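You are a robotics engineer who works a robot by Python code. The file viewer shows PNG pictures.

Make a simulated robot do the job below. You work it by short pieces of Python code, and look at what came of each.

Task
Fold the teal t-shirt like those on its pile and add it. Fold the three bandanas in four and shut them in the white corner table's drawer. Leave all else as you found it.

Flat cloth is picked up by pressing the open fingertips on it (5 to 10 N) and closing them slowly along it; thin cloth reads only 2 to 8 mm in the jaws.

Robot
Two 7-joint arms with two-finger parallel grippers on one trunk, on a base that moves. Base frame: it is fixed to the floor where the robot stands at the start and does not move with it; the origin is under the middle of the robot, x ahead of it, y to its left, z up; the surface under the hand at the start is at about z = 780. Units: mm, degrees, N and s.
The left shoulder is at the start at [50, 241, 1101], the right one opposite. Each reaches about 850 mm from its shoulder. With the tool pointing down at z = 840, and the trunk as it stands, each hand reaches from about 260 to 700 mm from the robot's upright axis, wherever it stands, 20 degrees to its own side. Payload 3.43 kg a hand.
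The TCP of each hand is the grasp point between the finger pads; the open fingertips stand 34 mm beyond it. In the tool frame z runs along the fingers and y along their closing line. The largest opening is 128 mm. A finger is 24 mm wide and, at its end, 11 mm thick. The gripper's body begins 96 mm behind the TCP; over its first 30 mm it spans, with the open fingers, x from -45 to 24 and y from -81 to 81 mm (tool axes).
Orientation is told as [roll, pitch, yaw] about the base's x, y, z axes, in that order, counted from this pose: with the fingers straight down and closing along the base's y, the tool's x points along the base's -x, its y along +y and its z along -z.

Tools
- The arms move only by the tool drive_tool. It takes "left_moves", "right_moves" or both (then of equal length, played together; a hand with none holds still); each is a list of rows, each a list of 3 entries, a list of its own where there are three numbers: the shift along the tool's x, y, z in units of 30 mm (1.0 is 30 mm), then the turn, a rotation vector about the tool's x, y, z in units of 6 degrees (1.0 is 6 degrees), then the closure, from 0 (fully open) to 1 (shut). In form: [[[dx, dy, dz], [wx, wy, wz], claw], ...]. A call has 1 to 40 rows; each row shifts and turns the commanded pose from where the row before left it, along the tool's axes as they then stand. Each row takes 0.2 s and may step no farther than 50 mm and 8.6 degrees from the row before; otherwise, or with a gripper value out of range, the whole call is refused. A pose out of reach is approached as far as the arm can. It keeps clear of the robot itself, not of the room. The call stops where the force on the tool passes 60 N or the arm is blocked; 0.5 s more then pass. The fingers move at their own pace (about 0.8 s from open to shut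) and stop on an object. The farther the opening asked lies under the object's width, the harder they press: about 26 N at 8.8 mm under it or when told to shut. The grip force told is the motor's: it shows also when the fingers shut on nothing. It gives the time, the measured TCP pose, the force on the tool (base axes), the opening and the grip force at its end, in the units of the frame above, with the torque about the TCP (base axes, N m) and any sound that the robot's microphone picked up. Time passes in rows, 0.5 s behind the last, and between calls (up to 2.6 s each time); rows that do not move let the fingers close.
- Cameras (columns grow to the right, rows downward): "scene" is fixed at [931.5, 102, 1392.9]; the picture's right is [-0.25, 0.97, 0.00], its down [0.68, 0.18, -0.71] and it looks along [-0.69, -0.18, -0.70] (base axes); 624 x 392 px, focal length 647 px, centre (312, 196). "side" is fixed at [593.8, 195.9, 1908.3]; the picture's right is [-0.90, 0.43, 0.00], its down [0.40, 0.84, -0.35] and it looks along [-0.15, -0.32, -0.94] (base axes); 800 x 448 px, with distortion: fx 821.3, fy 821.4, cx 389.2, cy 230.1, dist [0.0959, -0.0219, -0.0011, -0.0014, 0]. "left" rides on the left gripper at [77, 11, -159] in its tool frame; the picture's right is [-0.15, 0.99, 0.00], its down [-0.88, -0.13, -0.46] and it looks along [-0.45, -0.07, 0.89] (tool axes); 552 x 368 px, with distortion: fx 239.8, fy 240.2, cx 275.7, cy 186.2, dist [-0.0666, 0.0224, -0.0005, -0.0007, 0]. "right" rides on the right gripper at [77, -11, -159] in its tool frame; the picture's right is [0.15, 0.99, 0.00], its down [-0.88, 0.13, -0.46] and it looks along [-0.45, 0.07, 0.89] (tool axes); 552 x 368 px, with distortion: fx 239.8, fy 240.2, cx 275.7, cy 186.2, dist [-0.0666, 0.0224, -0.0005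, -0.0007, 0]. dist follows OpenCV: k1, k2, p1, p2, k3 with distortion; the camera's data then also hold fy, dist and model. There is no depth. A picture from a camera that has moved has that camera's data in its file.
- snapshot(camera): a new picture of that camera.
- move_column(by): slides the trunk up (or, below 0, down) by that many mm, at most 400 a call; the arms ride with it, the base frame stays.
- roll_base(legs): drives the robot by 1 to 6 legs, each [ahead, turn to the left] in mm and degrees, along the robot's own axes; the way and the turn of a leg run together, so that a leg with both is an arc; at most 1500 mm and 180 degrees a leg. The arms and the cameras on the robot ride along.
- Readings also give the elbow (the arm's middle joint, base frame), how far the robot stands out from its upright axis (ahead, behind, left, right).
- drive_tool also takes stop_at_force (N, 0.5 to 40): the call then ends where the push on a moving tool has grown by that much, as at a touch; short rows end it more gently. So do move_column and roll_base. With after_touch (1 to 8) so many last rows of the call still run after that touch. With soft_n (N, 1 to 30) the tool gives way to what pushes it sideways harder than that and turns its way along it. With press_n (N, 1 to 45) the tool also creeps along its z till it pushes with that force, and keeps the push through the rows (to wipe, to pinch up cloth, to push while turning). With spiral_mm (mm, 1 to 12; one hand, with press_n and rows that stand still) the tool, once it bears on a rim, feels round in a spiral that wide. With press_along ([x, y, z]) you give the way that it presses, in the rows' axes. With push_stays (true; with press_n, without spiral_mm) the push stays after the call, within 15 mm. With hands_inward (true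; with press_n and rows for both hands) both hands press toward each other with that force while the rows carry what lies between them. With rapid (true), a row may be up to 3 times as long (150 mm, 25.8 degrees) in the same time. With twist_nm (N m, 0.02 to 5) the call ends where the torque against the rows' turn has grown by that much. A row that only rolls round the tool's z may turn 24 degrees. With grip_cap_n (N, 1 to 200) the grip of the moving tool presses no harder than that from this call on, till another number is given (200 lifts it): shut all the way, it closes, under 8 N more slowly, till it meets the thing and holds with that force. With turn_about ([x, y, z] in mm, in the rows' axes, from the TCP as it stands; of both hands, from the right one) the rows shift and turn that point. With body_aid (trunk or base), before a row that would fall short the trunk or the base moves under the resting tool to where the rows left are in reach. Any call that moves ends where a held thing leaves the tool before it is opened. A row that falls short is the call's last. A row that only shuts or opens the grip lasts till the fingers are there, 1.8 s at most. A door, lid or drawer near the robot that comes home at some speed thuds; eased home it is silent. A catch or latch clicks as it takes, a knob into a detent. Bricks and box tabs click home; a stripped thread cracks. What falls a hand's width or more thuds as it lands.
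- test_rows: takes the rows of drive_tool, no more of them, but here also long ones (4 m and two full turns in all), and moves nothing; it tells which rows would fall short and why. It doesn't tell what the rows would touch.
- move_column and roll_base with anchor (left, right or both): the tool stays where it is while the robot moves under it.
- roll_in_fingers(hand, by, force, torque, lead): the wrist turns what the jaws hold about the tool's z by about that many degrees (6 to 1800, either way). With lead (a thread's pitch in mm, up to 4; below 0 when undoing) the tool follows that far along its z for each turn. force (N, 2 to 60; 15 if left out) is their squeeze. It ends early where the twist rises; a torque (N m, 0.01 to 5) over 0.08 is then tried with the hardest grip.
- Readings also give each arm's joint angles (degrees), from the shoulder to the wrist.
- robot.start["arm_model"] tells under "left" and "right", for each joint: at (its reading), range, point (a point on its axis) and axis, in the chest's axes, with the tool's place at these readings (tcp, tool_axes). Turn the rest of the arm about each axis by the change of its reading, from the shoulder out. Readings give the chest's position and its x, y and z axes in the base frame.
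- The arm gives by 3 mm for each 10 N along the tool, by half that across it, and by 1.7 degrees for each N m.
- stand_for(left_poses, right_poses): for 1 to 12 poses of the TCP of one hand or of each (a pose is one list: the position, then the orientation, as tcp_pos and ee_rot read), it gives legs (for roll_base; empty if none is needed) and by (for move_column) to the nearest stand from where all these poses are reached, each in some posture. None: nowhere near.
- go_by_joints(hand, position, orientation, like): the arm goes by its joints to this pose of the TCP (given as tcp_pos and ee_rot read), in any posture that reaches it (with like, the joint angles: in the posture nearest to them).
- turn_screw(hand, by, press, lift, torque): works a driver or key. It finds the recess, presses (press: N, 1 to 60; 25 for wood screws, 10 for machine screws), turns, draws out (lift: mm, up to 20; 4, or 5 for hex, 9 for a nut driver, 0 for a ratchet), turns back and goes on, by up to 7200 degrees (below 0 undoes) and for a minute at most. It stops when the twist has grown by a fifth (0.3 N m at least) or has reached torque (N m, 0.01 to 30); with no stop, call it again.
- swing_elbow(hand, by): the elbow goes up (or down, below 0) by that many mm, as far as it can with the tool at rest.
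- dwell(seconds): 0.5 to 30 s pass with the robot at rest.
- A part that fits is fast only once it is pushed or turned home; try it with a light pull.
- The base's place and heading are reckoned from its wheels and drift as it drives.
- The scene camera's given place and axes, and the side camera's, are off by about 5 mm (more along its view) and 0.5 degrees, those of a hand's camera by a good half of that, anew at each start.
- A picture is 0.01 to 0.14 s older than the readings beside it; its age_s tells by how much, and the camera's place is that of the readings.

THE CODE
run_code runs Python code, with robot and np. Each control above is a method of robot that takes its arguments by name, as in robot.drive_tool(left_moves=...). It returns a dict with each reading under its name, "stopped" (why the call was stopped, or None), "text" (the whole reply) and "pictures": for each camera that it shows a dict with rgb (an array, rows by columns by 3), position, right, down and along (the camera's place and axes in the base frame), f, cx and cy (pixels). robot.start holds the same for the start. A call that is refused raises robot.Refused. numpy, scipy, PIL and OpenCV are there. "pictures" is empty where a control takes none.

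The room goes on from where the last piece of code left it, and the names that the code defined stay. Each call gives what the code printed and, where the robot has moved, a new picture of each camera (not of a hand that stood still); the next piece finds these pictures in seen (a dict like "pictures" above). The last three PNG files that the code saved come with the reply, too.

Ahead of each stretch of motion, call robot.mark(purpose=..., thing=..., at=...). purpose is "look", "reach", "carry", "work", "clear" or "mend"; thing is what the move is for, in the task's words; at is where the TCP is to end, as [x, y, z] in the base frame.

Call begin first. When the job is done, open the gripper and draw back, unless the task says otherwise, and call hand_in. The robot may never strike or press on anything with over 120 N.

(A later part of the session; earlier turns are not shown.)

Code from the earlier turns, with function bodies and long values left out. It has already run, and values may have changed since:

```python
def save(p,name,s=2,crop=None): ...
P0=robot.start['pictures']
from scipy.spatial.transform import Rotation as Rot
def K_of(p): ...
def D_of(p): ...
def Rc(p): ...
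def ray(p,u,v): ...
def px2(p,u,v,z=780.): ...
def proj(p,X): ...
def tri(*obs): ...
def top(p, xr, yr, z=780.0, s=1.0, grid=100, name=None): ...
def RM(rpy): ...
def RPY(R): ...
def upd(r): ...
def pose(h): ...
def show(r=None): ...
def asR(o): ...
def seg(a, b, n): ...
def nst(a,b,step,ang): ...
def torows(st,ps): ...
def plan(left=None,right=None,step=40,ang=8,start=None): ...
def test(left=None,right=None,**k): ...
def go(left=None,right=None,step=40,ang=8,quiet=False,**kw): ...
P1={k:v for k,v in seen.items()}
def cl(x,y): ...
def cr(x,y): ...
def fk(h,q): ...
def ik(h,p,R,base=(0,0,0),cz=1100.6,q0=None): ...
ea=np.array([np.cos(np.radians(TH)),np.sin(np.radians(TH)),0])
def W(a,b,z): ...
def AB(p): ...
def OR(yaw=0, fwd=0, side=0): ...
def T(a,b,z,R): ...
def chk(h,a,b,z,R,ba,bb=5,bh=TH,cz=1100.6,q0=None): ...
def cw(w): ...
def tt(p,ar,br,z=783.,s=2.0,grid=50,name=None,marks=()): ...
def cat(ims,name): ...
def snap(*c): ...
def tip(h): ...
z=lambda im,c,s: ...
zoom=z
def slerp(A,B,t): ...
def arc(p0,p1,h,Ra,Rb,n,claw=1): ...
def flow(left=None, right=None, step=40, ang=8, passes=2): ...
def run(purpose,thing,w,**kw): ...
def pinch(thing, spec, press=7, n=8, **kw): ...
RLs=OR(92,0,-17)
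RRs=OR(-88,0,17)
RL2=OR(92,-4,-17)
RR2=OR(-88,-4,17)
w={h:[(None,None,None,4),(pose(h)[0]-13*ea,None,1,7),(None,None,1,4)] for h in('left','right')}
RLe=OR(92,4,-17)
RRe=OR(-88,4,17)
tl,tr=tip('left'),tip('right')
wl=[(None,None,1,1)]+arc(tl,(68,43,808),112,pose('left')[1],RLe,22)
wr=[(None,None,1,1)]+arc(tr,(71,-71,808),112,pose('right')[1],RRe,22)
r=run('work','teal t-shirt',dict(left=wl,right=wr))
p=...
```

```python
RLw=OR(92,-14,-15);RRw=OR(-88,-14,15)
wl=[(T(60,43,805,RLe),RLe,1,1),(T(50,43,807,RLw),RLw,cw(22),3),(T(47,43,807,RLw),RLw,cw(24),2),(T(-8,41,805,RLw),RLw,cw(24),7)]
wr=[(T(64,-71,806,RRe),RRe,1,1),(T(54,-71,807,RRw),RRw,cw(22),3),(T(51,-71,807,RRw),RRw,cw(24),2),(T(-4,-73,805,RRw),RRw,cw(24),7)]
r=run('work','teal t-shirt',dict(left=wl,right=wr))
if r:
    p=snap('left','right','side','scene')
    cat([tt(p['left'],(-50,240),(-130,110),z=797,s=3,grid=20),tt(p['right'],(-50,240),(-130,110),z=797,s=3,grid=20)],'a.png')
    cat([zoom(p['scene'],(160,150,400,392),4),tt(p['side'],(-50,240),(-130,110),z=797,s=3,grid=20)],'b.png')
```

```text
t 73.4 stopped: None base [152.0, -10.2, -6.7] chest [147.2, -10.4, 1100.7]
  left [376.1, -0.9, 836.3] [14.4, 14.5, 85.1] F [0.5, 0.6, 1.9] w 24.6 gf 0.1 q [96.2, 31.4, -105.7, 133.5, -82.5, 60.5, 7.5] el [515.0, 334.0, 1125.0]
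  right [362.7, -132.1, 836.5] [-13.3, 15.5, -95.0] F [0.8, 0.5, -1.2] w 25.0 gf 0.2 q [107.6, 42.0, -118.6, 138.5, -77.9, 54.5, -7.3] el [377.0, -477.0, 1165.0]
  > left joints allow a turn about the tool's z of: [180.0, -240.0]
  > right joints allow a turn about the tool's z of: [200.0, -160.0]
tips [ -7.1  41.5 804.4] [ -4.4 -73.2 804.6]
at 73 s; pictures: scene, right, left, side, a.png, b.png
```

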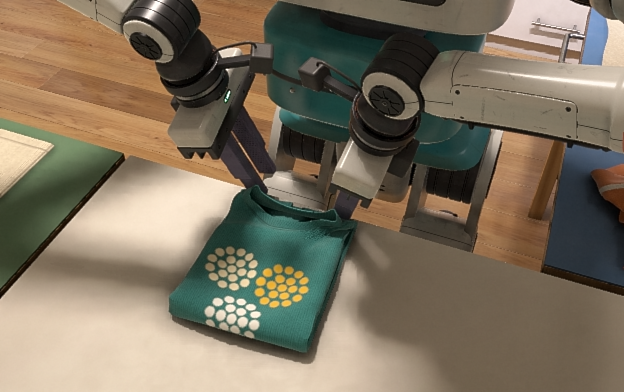

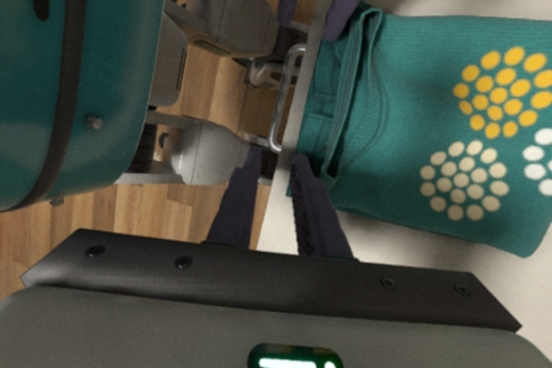

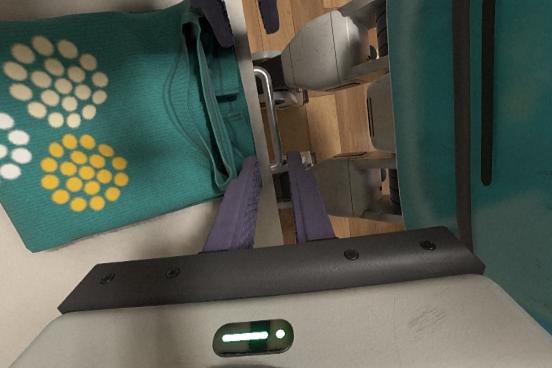

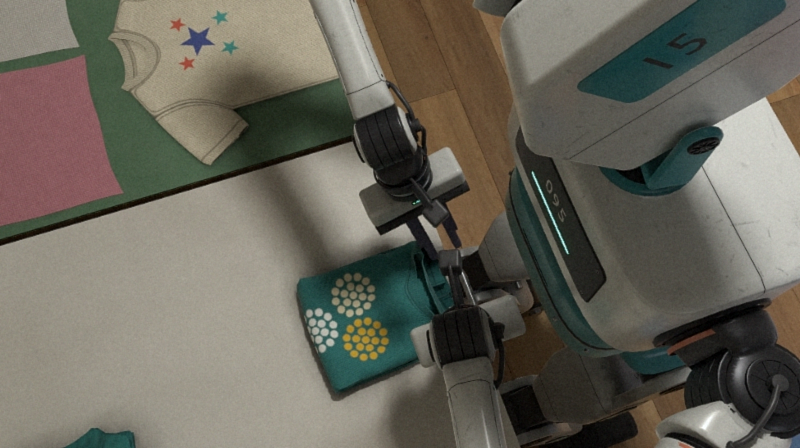

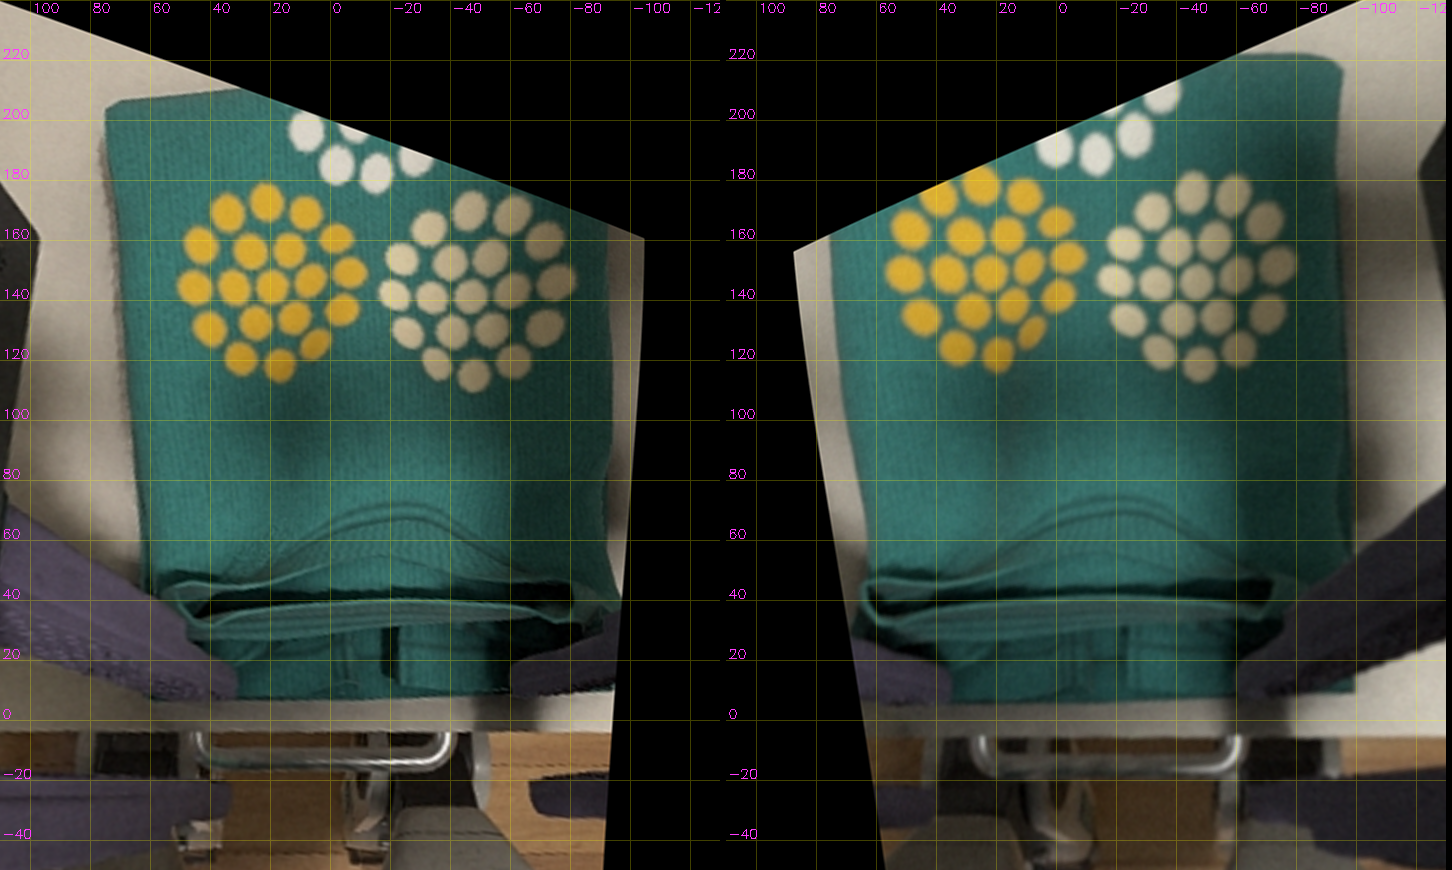

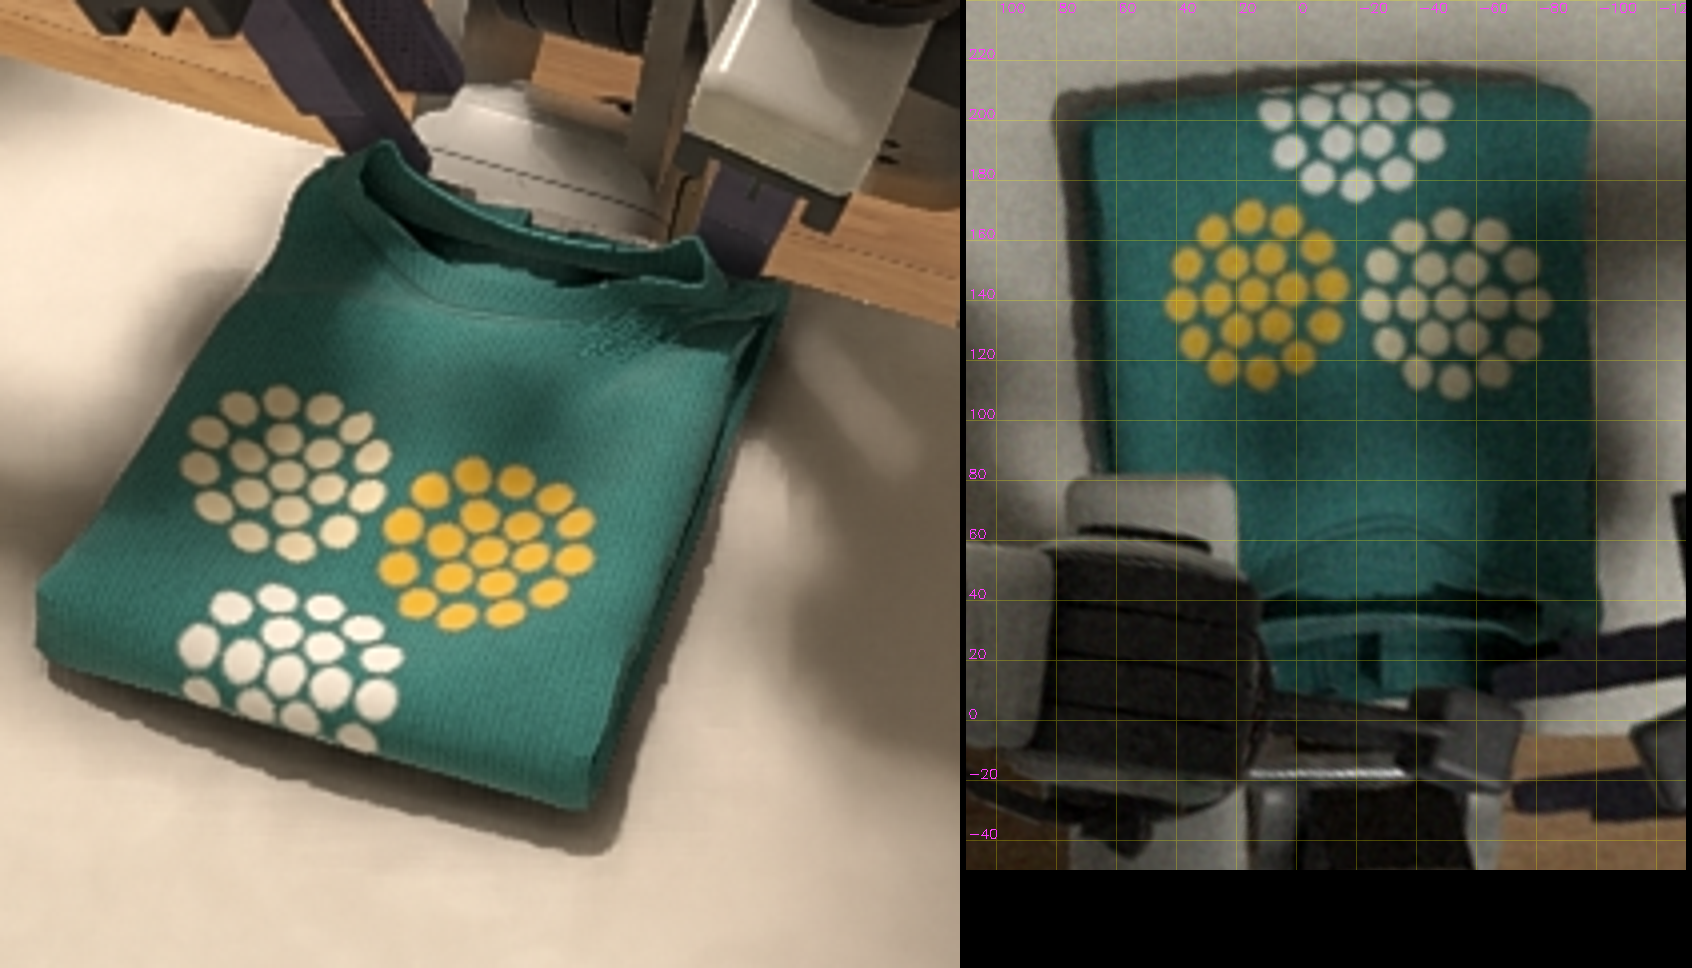

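```python
RLw=OR(92,-8,-16);RRw=OR(-88,-8,16)
def st(b,R,s): return [(T(0,b,840,R),R,cw(8),2),(T(55,b,842,R),R,1,2),(T(70,b,812,R),R,1,2),(T(40,b,809,R),R,1,3),(T(24,b,805,R),R,1,2),(T(21,b,794,R),R,1,2),(T(21,b,794,R),R,1,2),(T(21,b,820,R),R,1,2),(T(50,b+s*30,890,R),R,cw(60),3)]
r=run('work','teal t-shirt',dict(left=st(36,RLw,1),right=st(-73,RRw,-1)))
if r:
    p=snap('left','right','side','scene')
    cat([tt(p['left'],(-50,240),(-130,110),z=797,s=3,grid=20),tt(p['right'],(-50,240),(-130,110),z=797,s=3,grid=20)],'a.png')
    cat([zoom(p['scene'],(160,150,400,392),4),tt(p['side'],(-50,240),(-130,110),z=797,s=3,grid=20)],'b.png')
```

```text
t 77.9 stopped: None base [152.0, -10.2, -6.7] chest [147.5, -10.4, 1100.1]
  left [432.7, 17.9, 923.0] [8.5, 15.7, 85.0] F [0.9, 1.2, -0.6] w 59.5 gf 0.1 q [106.5, 40.1, -96.4, 130.8, -68.9, 69.5, -1.7] el [487.0, 377.0, 1169.0]
  right [409.9, -168.0, 923.1] [-7.6, 16.1, -95.3] F [-1.0, -0.3, -1.5] w 60.2 gf 0.0 q [119.7, 52.2, -111.0, 134.7, -62.8, 66.5, -18.4] el [320.0, -509.0, 1194.9]
  > left joints allow a turn about the tool's z of: [170.0, -220.0]
  > right joints allow a turn about the tool's z of: [210.0, -160.0]
tips [ 50.2  66.4 890.6] [  50.1 -102.4  890.7]
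at 78 s; pictures: scene, right, left, side, a.png, b.png
```

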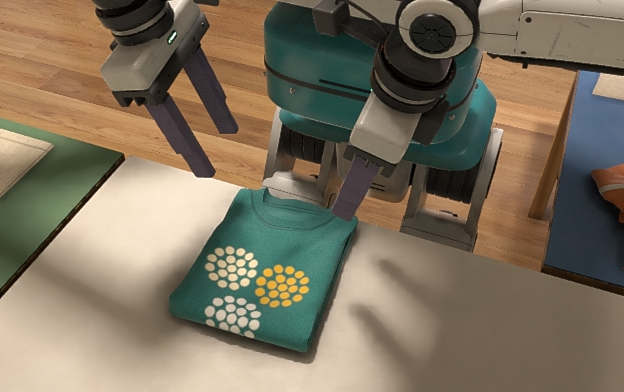

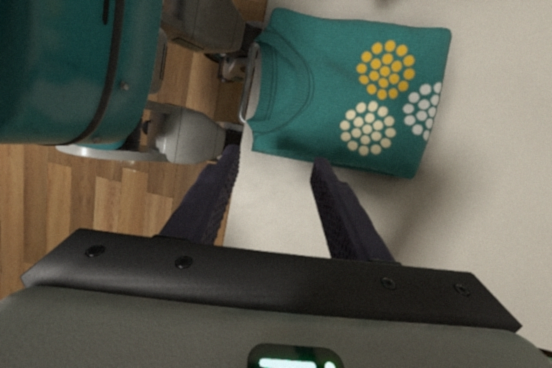

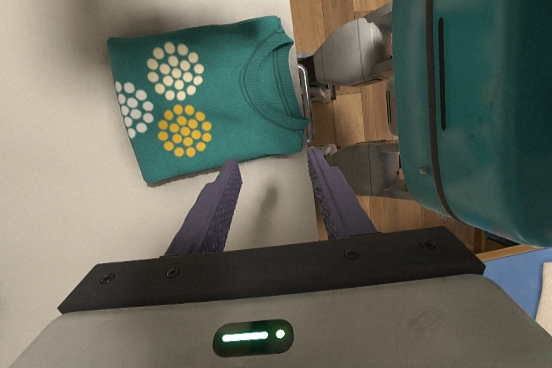

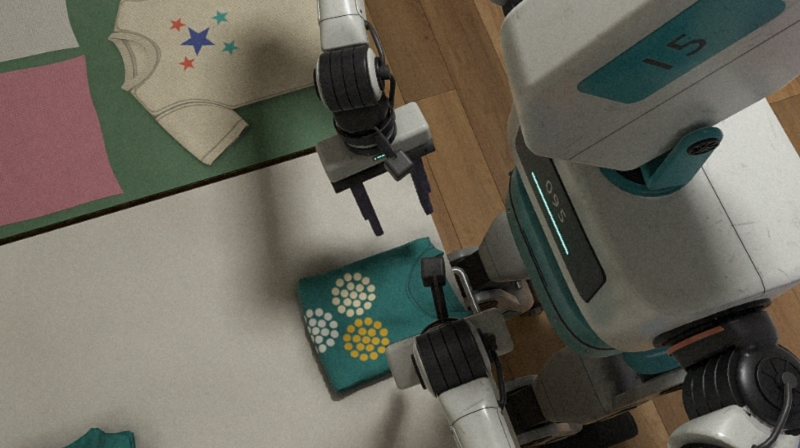

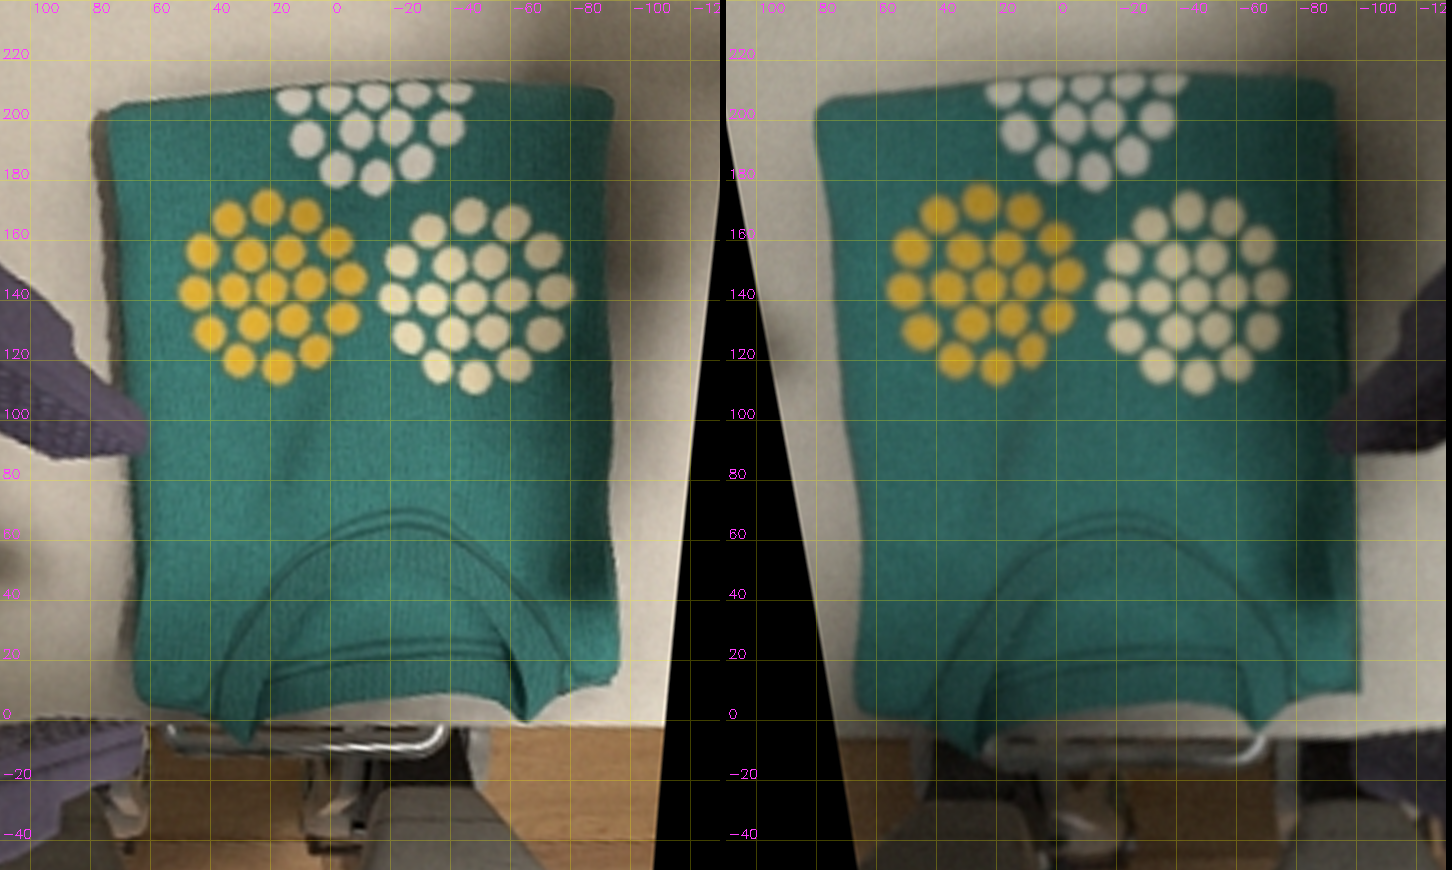

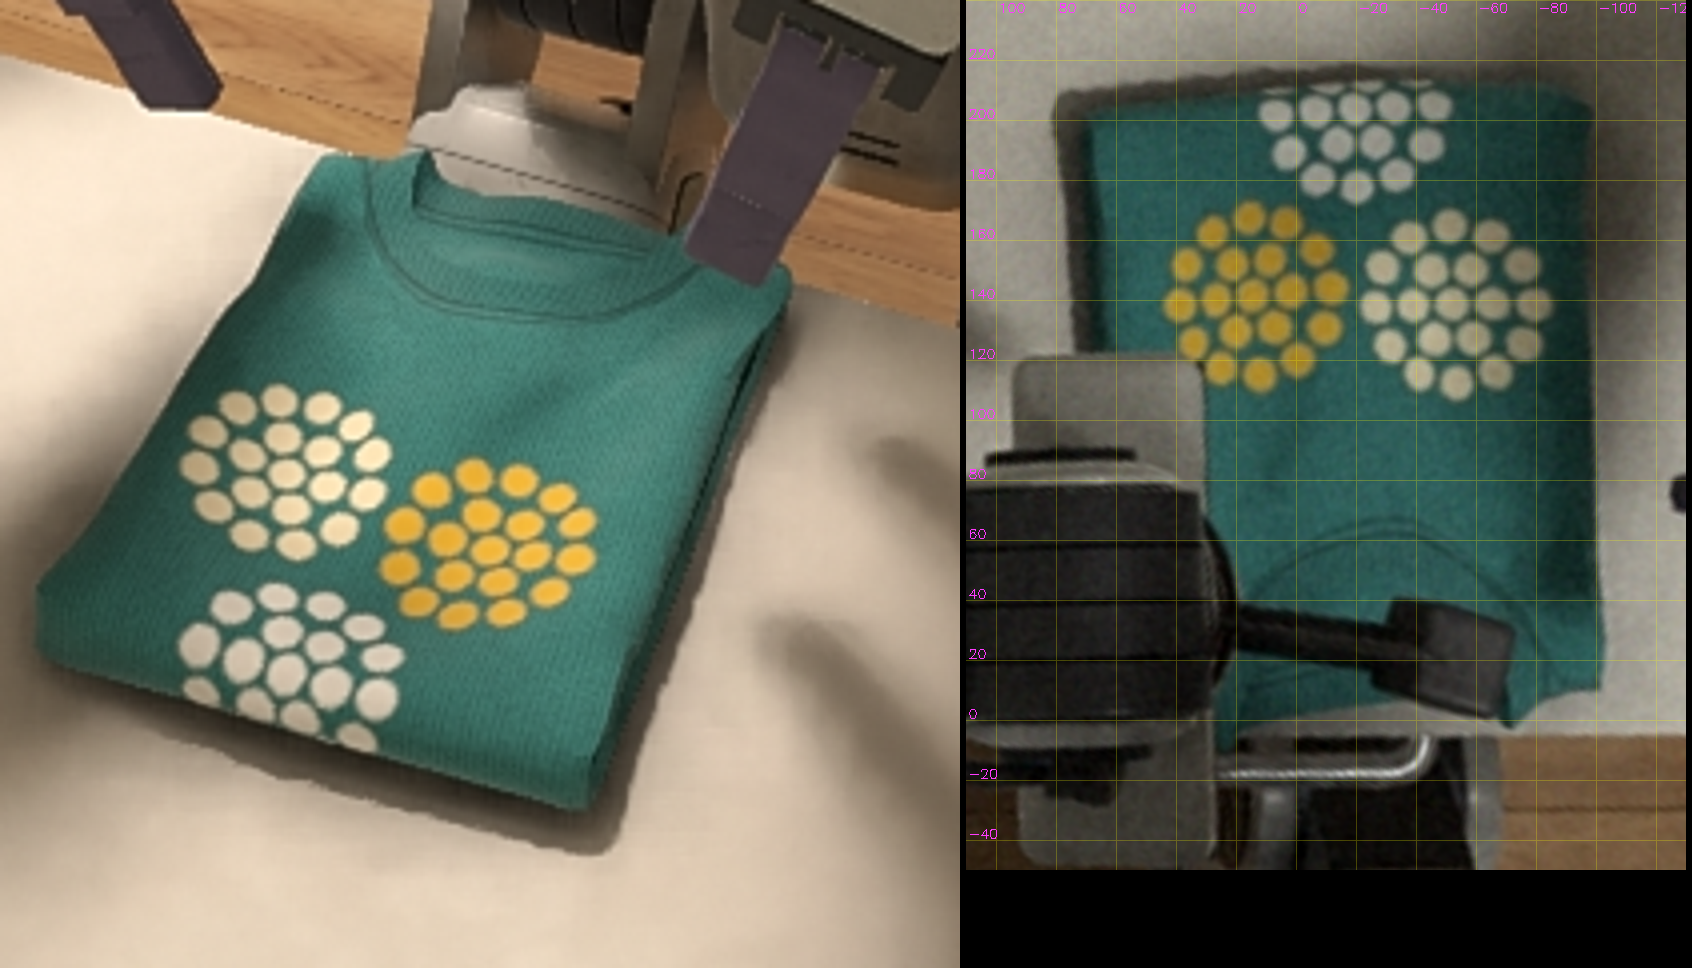

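```python
def OH(roll,down,az):
    # fingers point forward, 'down' deg below level, az deg to the left; roll=yaw of the vertical pose
    return Rot.from_euler('z',az,degrees=True).as_matrix()@OR(roll,90-down,0)
print('rotate');chk('right',106,-13,792,OR(-87.5),-475,12);chk('right',36,10,792,OR(0),-475,12)
for ba in(-475,-500):
  for rl in(90,-90):
    print('clamp',ba,rl)
    chk('left',-12,85,790,OH(rl,15,-18),ba,12,q0=[60,40,-80,100,-80,30,0])
    chk('right',-12,-55,790,OH(-rl,15,18),ba,12,q0=[60,40,-80,100,-80,30,0])
for rl in(90,-90):
    print('lay',rl)
    for (a,z) in((640,975),(505,838)):
        chk('left',a,205,z,OH(rl,25,-15),-190,12,q0=[60,40,-80,100,-80,30,0])
        chk('right',a,65,z,OH(-rl,25,15),-190,12,q0=[60,40,-80,100,-80,30,0])
print('blue corner',tri((P0['left'],338,99),(P1['scene'],545,264)))
print('cabinet foot',AB(px2(P1['scene'],500,44,0)),AB(px2(P1['scene'],560,55,0)))
```

```text
rotate
right (106, -13, 792) err 0.0 [  95.   -0. -111.   47.  -72.   78.  -47.] elbow [ 359. -220.   18.] wrist [581. -25. -39.]
right (36, 10, 792) err 0.0 [  96.    6. -107.   71.  -79.   77. -117.] elbow [ 359. -253.   26.] wrist [511.  -2. -39.]
clamp -475 90
left (-12, 85, 790) err 0.0 [ -30.  -14.  -12.  128. -162.   30. -127.] elbow [ -84.  162. -269.] wrist [ 215.  154. -241.]
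right (-12, -55, 790) err 0.0 [ -31.  -16.  -12.  127. -162.   30. -129.] elbow [ -85. -153. -266.] wrist [ 215. -148. -241.]
clamp -475 -90
left (-12, 85, 790) err 0.0 [ 21.  44. -76. 128. -43. -60.  -7.] elbow [ 140.  444. -218.] wrist [ 215.  153. -241.]
right (-12, -55, 790) err 0.0 [ 21.  43. -75. 127. -42. -61.  -8.] elbow [ 141. -438. -222.] wrist [ 215. -148. -241.]
clamp -500 90
left (-12, 85, 790) err 0.0 [ -25.  -16.  -10.  125. -162.   32. -127.] elbow [ -58.  155. -278.] wrist [ 240.  154. -241.]
right (-12, -55, 790) err 0.0 [ -25.  -17.  -10.  124. -162.   32. -129.] elbow [ -59. -146. -275.] wrist [ 240. -148. -241.]
clamp -500 -90
left (-12, 85, 790) err 0.0 [ 25.  44. -76. 125. -39. -59.  -7.] elbow [ 156.  441. -213.] wrist [ 240.  153. -241.]
right (-12, -55, 790) err 0.0 [ 25.  42. -76. 124. -39. -59.  -8.] elbow [ 157. -436. -217.] wrist [ 240. -148. -241.]
lay 90
left (640, 205, 975) err 0.0 [  93.   32.  -98.   62. -118.   25.  -53.] elbow [324. 387.  10.] wrist [594. 256. -11.]
right (640, 65, 975) err 0.0 [  95.   -6. -107.   37. -124.   31.  -32.] elbow [ 356. -192.   19.] wrist [594. -10. -11.]
left (505, 205, 838) err 0.0 [  47.   45.  -58.   97. -162.   38.  -41.] elbow [ 227.  448. -150.] wrist [ 459.  256. -148.]
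right (505, 65, 838) err 0.0 [  94.    4. -125.   80. -162.   50.   23.] elbow [ 360. -244.   13.] wrist [ 459.  -10. -148.]
lay -90
left (640, 205, 975) err 0.0 [  75.   29.  -62.   62. -130.   38.  110.] elbow [323. 376. -63.] wrist [594. 256. -12.]
right (640, 65, 975) err 0.0 [  81.   -6.  -66.   37. -152.   40.  131.] elbow [ 354. -189.  -40.] wrist [594. -10. -12.]
left (505, 205, 838) err 0.0 [  79.   49. -102.   97.    6.  -33.   -3.] elbow [264. 461. -47.] wrist [ 459.  256. -149.]
right (505, 65, 838) err 0.0 [ 60.  10. -76.  80.   2. -56. -21.] elbow [ 320. -277. -149.] wrist [ 459.  -10. -148.]
blue corner (array([381. , 246.1, 783.3]), [np.float64(4.81800525558655), np.float64(4.818005255586636)])
cabinet foot [-1843.4    93.      0. ] [-1848.7   325.4     0. ]
at 78 s; pictures: none, as the robot has not moved
```

```python
robot.mark(purpose="reach",thing="teal t-shirt",at=list(T(106,-13,830,OR(-87.5))))
r=upd(robot.roll_base(legs=[[-260,0]]));print(r['stopped'],AB(r['chest position']),r['robot x, y, heading'],tip('left'),tip('right'))
Rp=OR(-87.5);RLp=OH(90,30,-25)
w=flow(left=[(T(-110,150,890,OH(90,55,-20)),OH(90,55,-20),cw(60)),(T(-50,175,870,RLp),RLp,cw(60))],
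       right=[(T(40,-50,885,OR(-87.5,-2,4)),OR(-87.5,-2,4),cw(110)),(T(106,-13,835,Rp),Rp,cw(120))])
r=run('reach','teal t-shirt',w)
p=snap('left','right','side')
cat([tt(p['right'],(-50,240),(-130,110),z=799,s=3,grid=20),tt(p['side'],(-50,240),(-130,110),z=799,s=3,grid=20)],'a.png')
```

```text
None [-482.8   12.1 1100.1] [-108.5, 17.4, -7.0] [-207.4   65.   890.7] [-208.1 -103.8  890.5]
NOT RUN left hand would fall short: row 5, 6, 7, 8, 9, 10, 11 (row 5: joint 4 at its end (1 is at the shoulder); short by 11.0 mm and 5.0 degrees; the last pose is in reach with the trunk moved by 100.0 mm; with body_aid the robot looks for a place from which the rows are in reach)
at 80 s; pictures: scene, right, left, side, a.png
```

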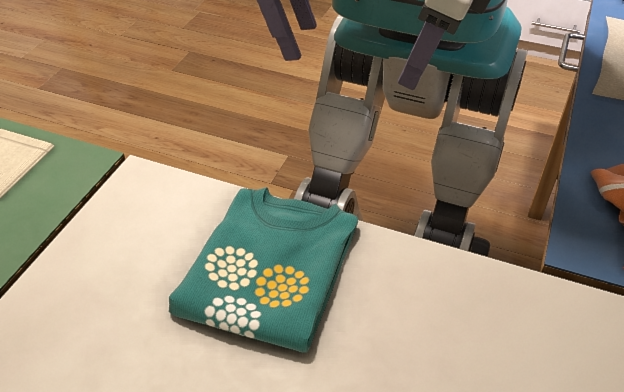

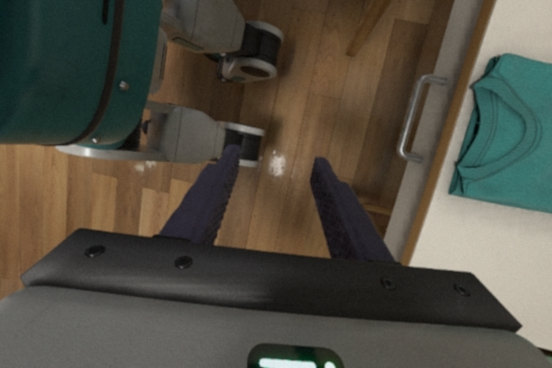

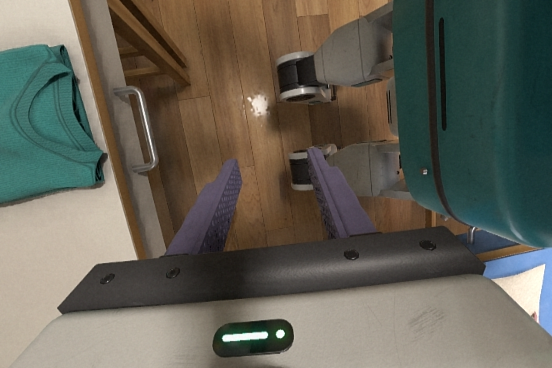

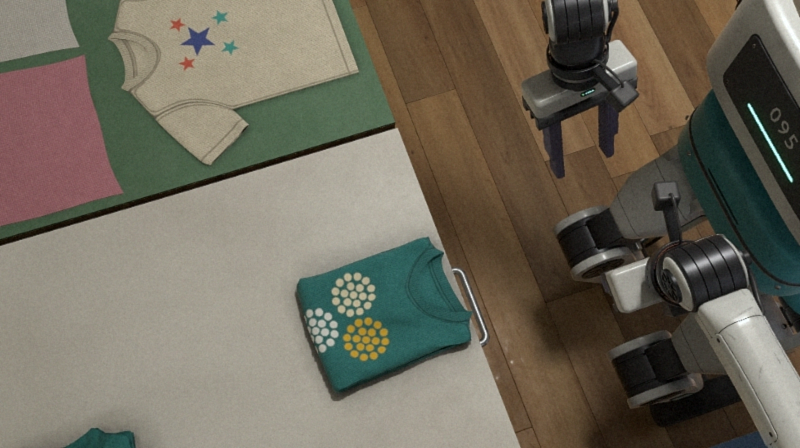

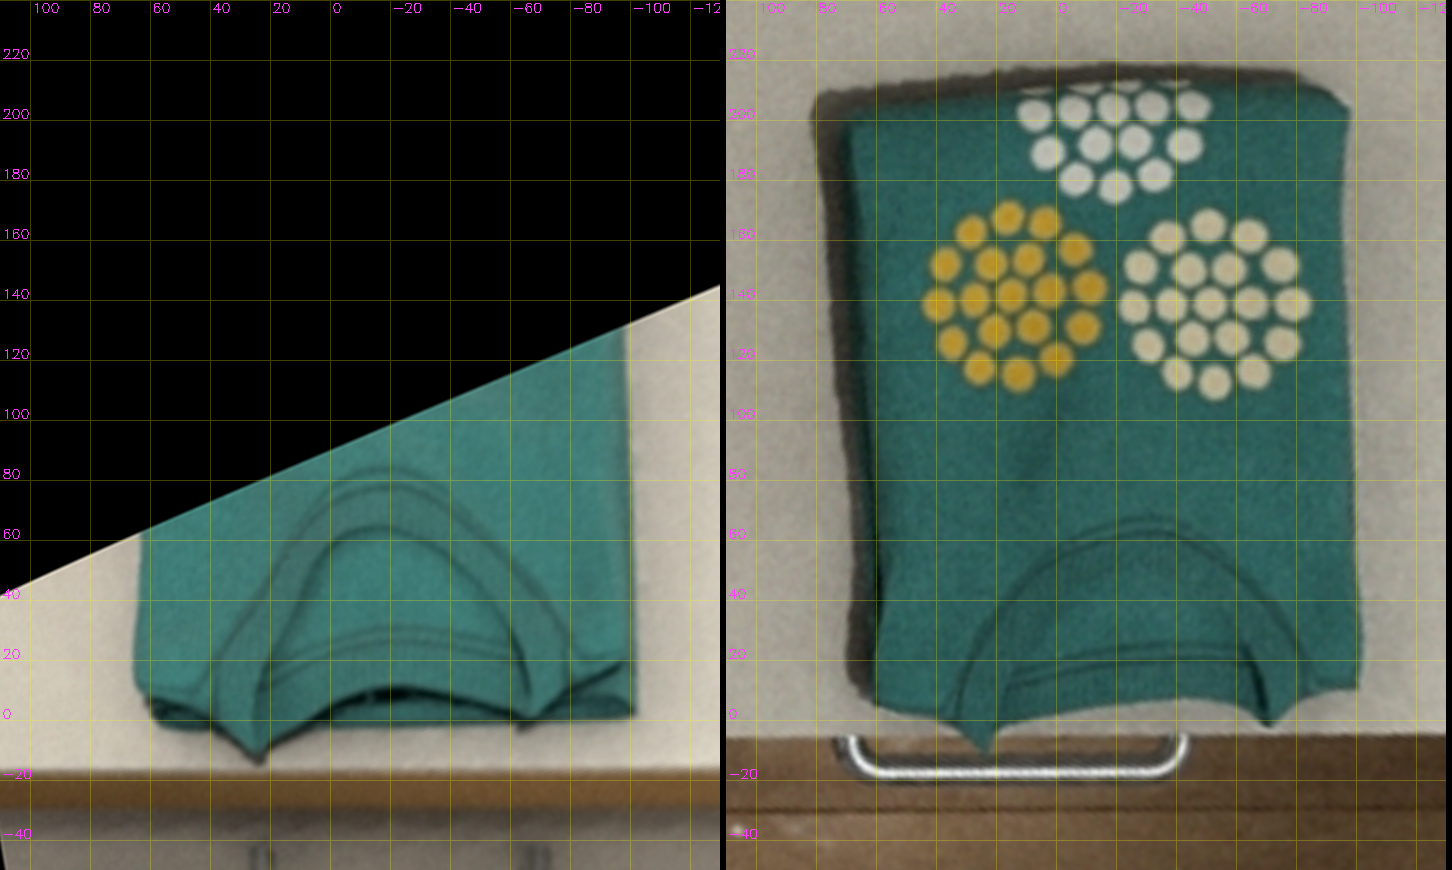

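```python
w=flow(right=[(T(40,-45,875,OR(-87.5,-2,4)),OR(-87.5,-2,4),cw(112)),(T(106,-13,830,Rp),Rp,cw(120)),(T(106,-13,797,Rp),Rp,cw(120),3)])
r=run('reach','teal t-shirt',w,quiet=True)
def turnpath(t): 
    R=OR(-87.5*(1-t));return (T(106-70*t,-13+23*t,tip('right')[2],R),R,None)
robot.mark(purpose="work",thing="teal t-shirt",at=list(T(36,10,792,OR())))
r=go(right=[(None,None,None,5),(*turnpath(0.35),6)],press_n=7)
p=snap('right','side','scene')
cat([zoom(p['scene'],(140,130,420,392),3),tt(p['side'],(-70,240),(-160,150),z=799,s=2.6,grid=20)],'a.png')
```

```text
tips [-207.9   64.9  890.5] [105.  -12.9 797.1]
t 85.6 stopped: None base [-114.4, 20.2, -6.9] chest [-109.5, 20.3, 1099.4]
  left [176.1, 47.8, 922.9] [8.5, 15.6, 84.9] F [1.2, 0.2, 1.0] w 59.5 gf 0.1 q [106.5, 40.0, -96.3, 130.7, -68.9, 69.6, -1.7] el [231.0, 407.0, 1169.0]
  right [451.3, -65.3, 821.8] [0.5, -0.4, -64.5] F [0.9, -1.5, 6.2] w 120.0 gf 0.1 q [95.9, 0.6, -112.4, 53.4, -72.0, 75.7, -73.0] el [220.0, -248.0, 1124.0]
  > right joints allow a turn about the tool's z of: [250.0, -100.0]
at 86 s; pictures: scene, right, side, a.png
```

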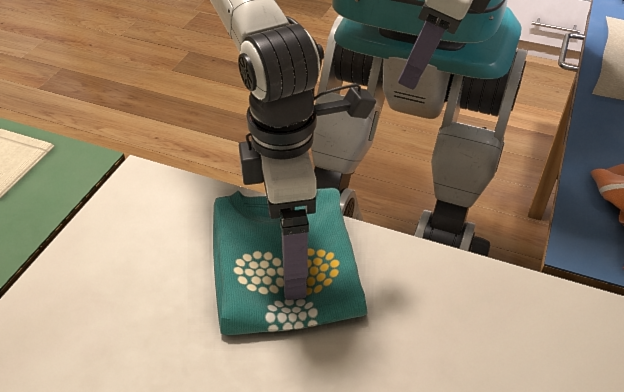

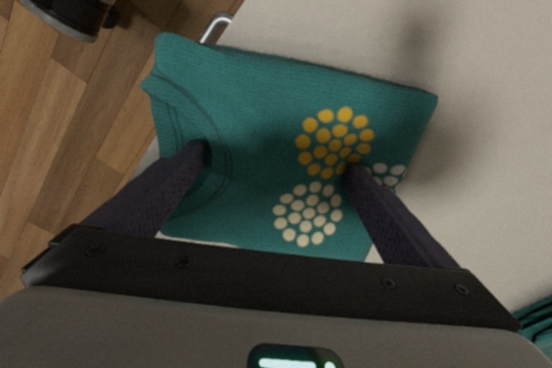

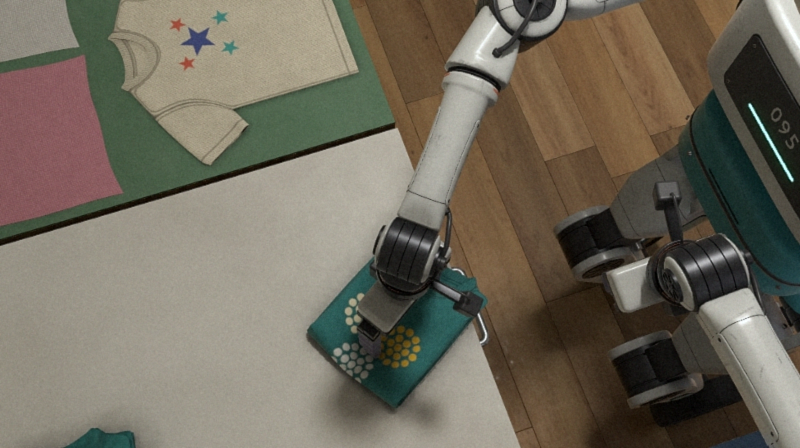

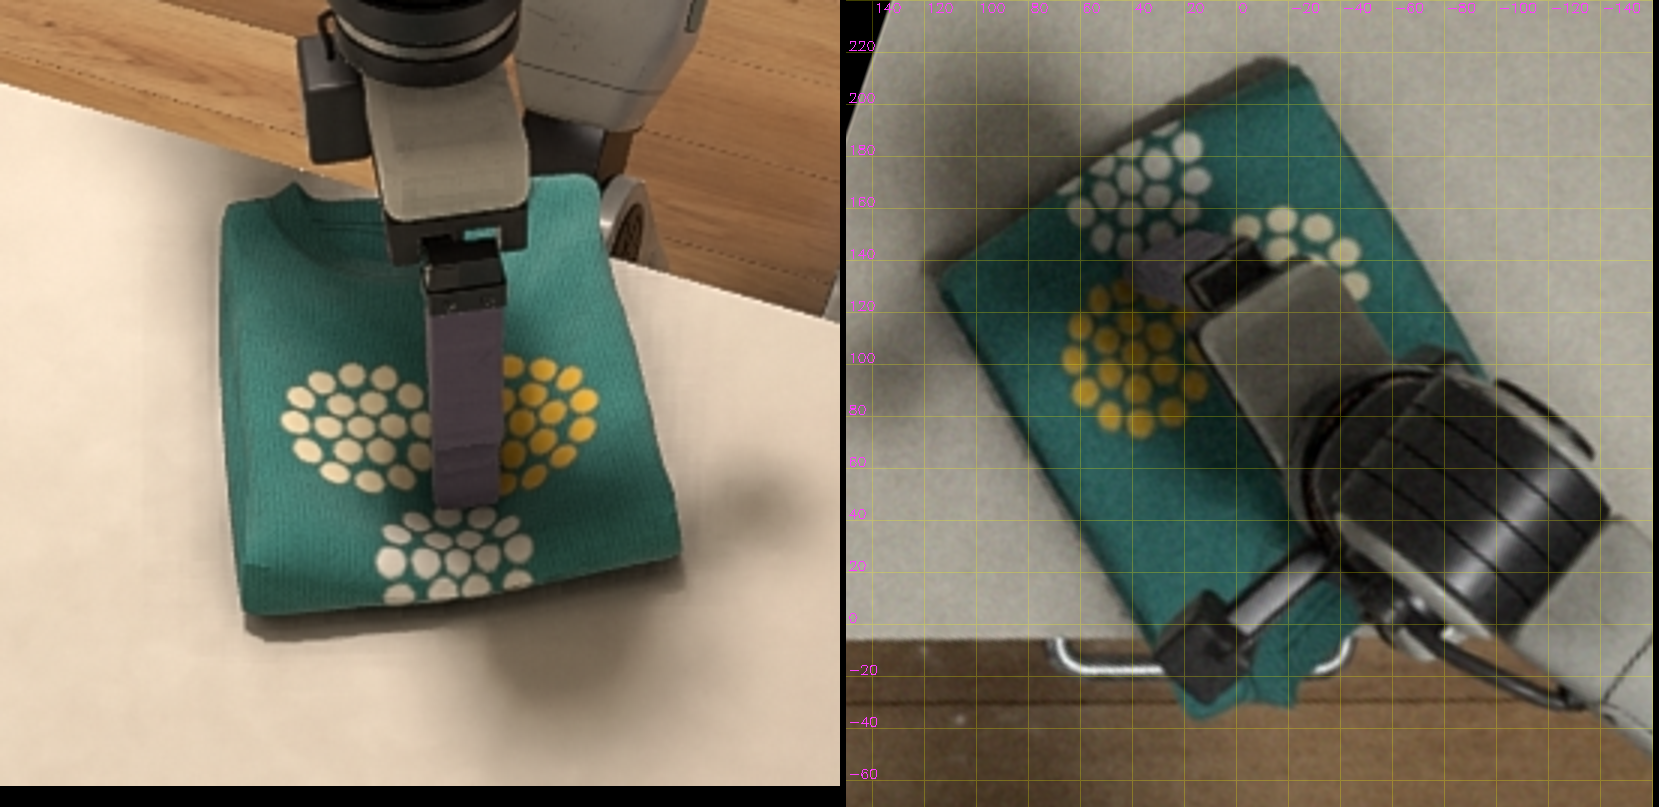

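```python
zz=tip('right')[2]
robot.mark(purpose="work",thing="teal t-shirt",at=list(T(36,10,zz,OR())))
r=go(right=[(None,None,None,1),(T(80,2,zz,OR(-26)),OR(-26),None,5),(T(62,8,zz,OR(0)),OR(0),None,5),(T(37,10,zz,OR(0)),OR(0),None,4)],press_n=7);print(tip('right'))
p=snap('right','side','scene','left')
cat([zoom(p['scene'],(140,130,420,392),3),tt(p['right'],(-90,200),(-160,150),z=795,s=2.6,grid=20)],'a.png')
cat([tt(p['left'],(-90,200),(-160,150),z=795,s=2.6,grid=20),tt(p['side'],(-90,200),(-160,150),z=795,s=2.6,grid=20)],'b.png')
```

```text
t 89.0 stopped: None base [-114.4, 20.2, -6.9] chest [-109.5, 20.3, 1099.4]
  left [176.1, 47.8, 923.1] [8.5, 15.6, 84.9] F [1.6, -0.1, 1.0] w 59.5 gf 0.2 q [106.5, 40.0, -96.3, 130.7, -68.8, 69.6, -1.7] el [231.0, 407.0, 1169.0]
  right [406.6, -45.0, 821.4] [0.5, 0.2, -6.8] F [2.5, -0.4, 8.4] w 120.0 gf 0.0 q [95.9, 4.9, -108.1, 67.6, -77.1, 75.8, -120.0] el [218.0, -270.0, 1125.0]
  > right joints allow a turn about the tool's z of: [300.0, -50.0]
[ 36.5  10.3 787.4]
at 89 s; pictures: scene, right, side, a.png, b.png
```

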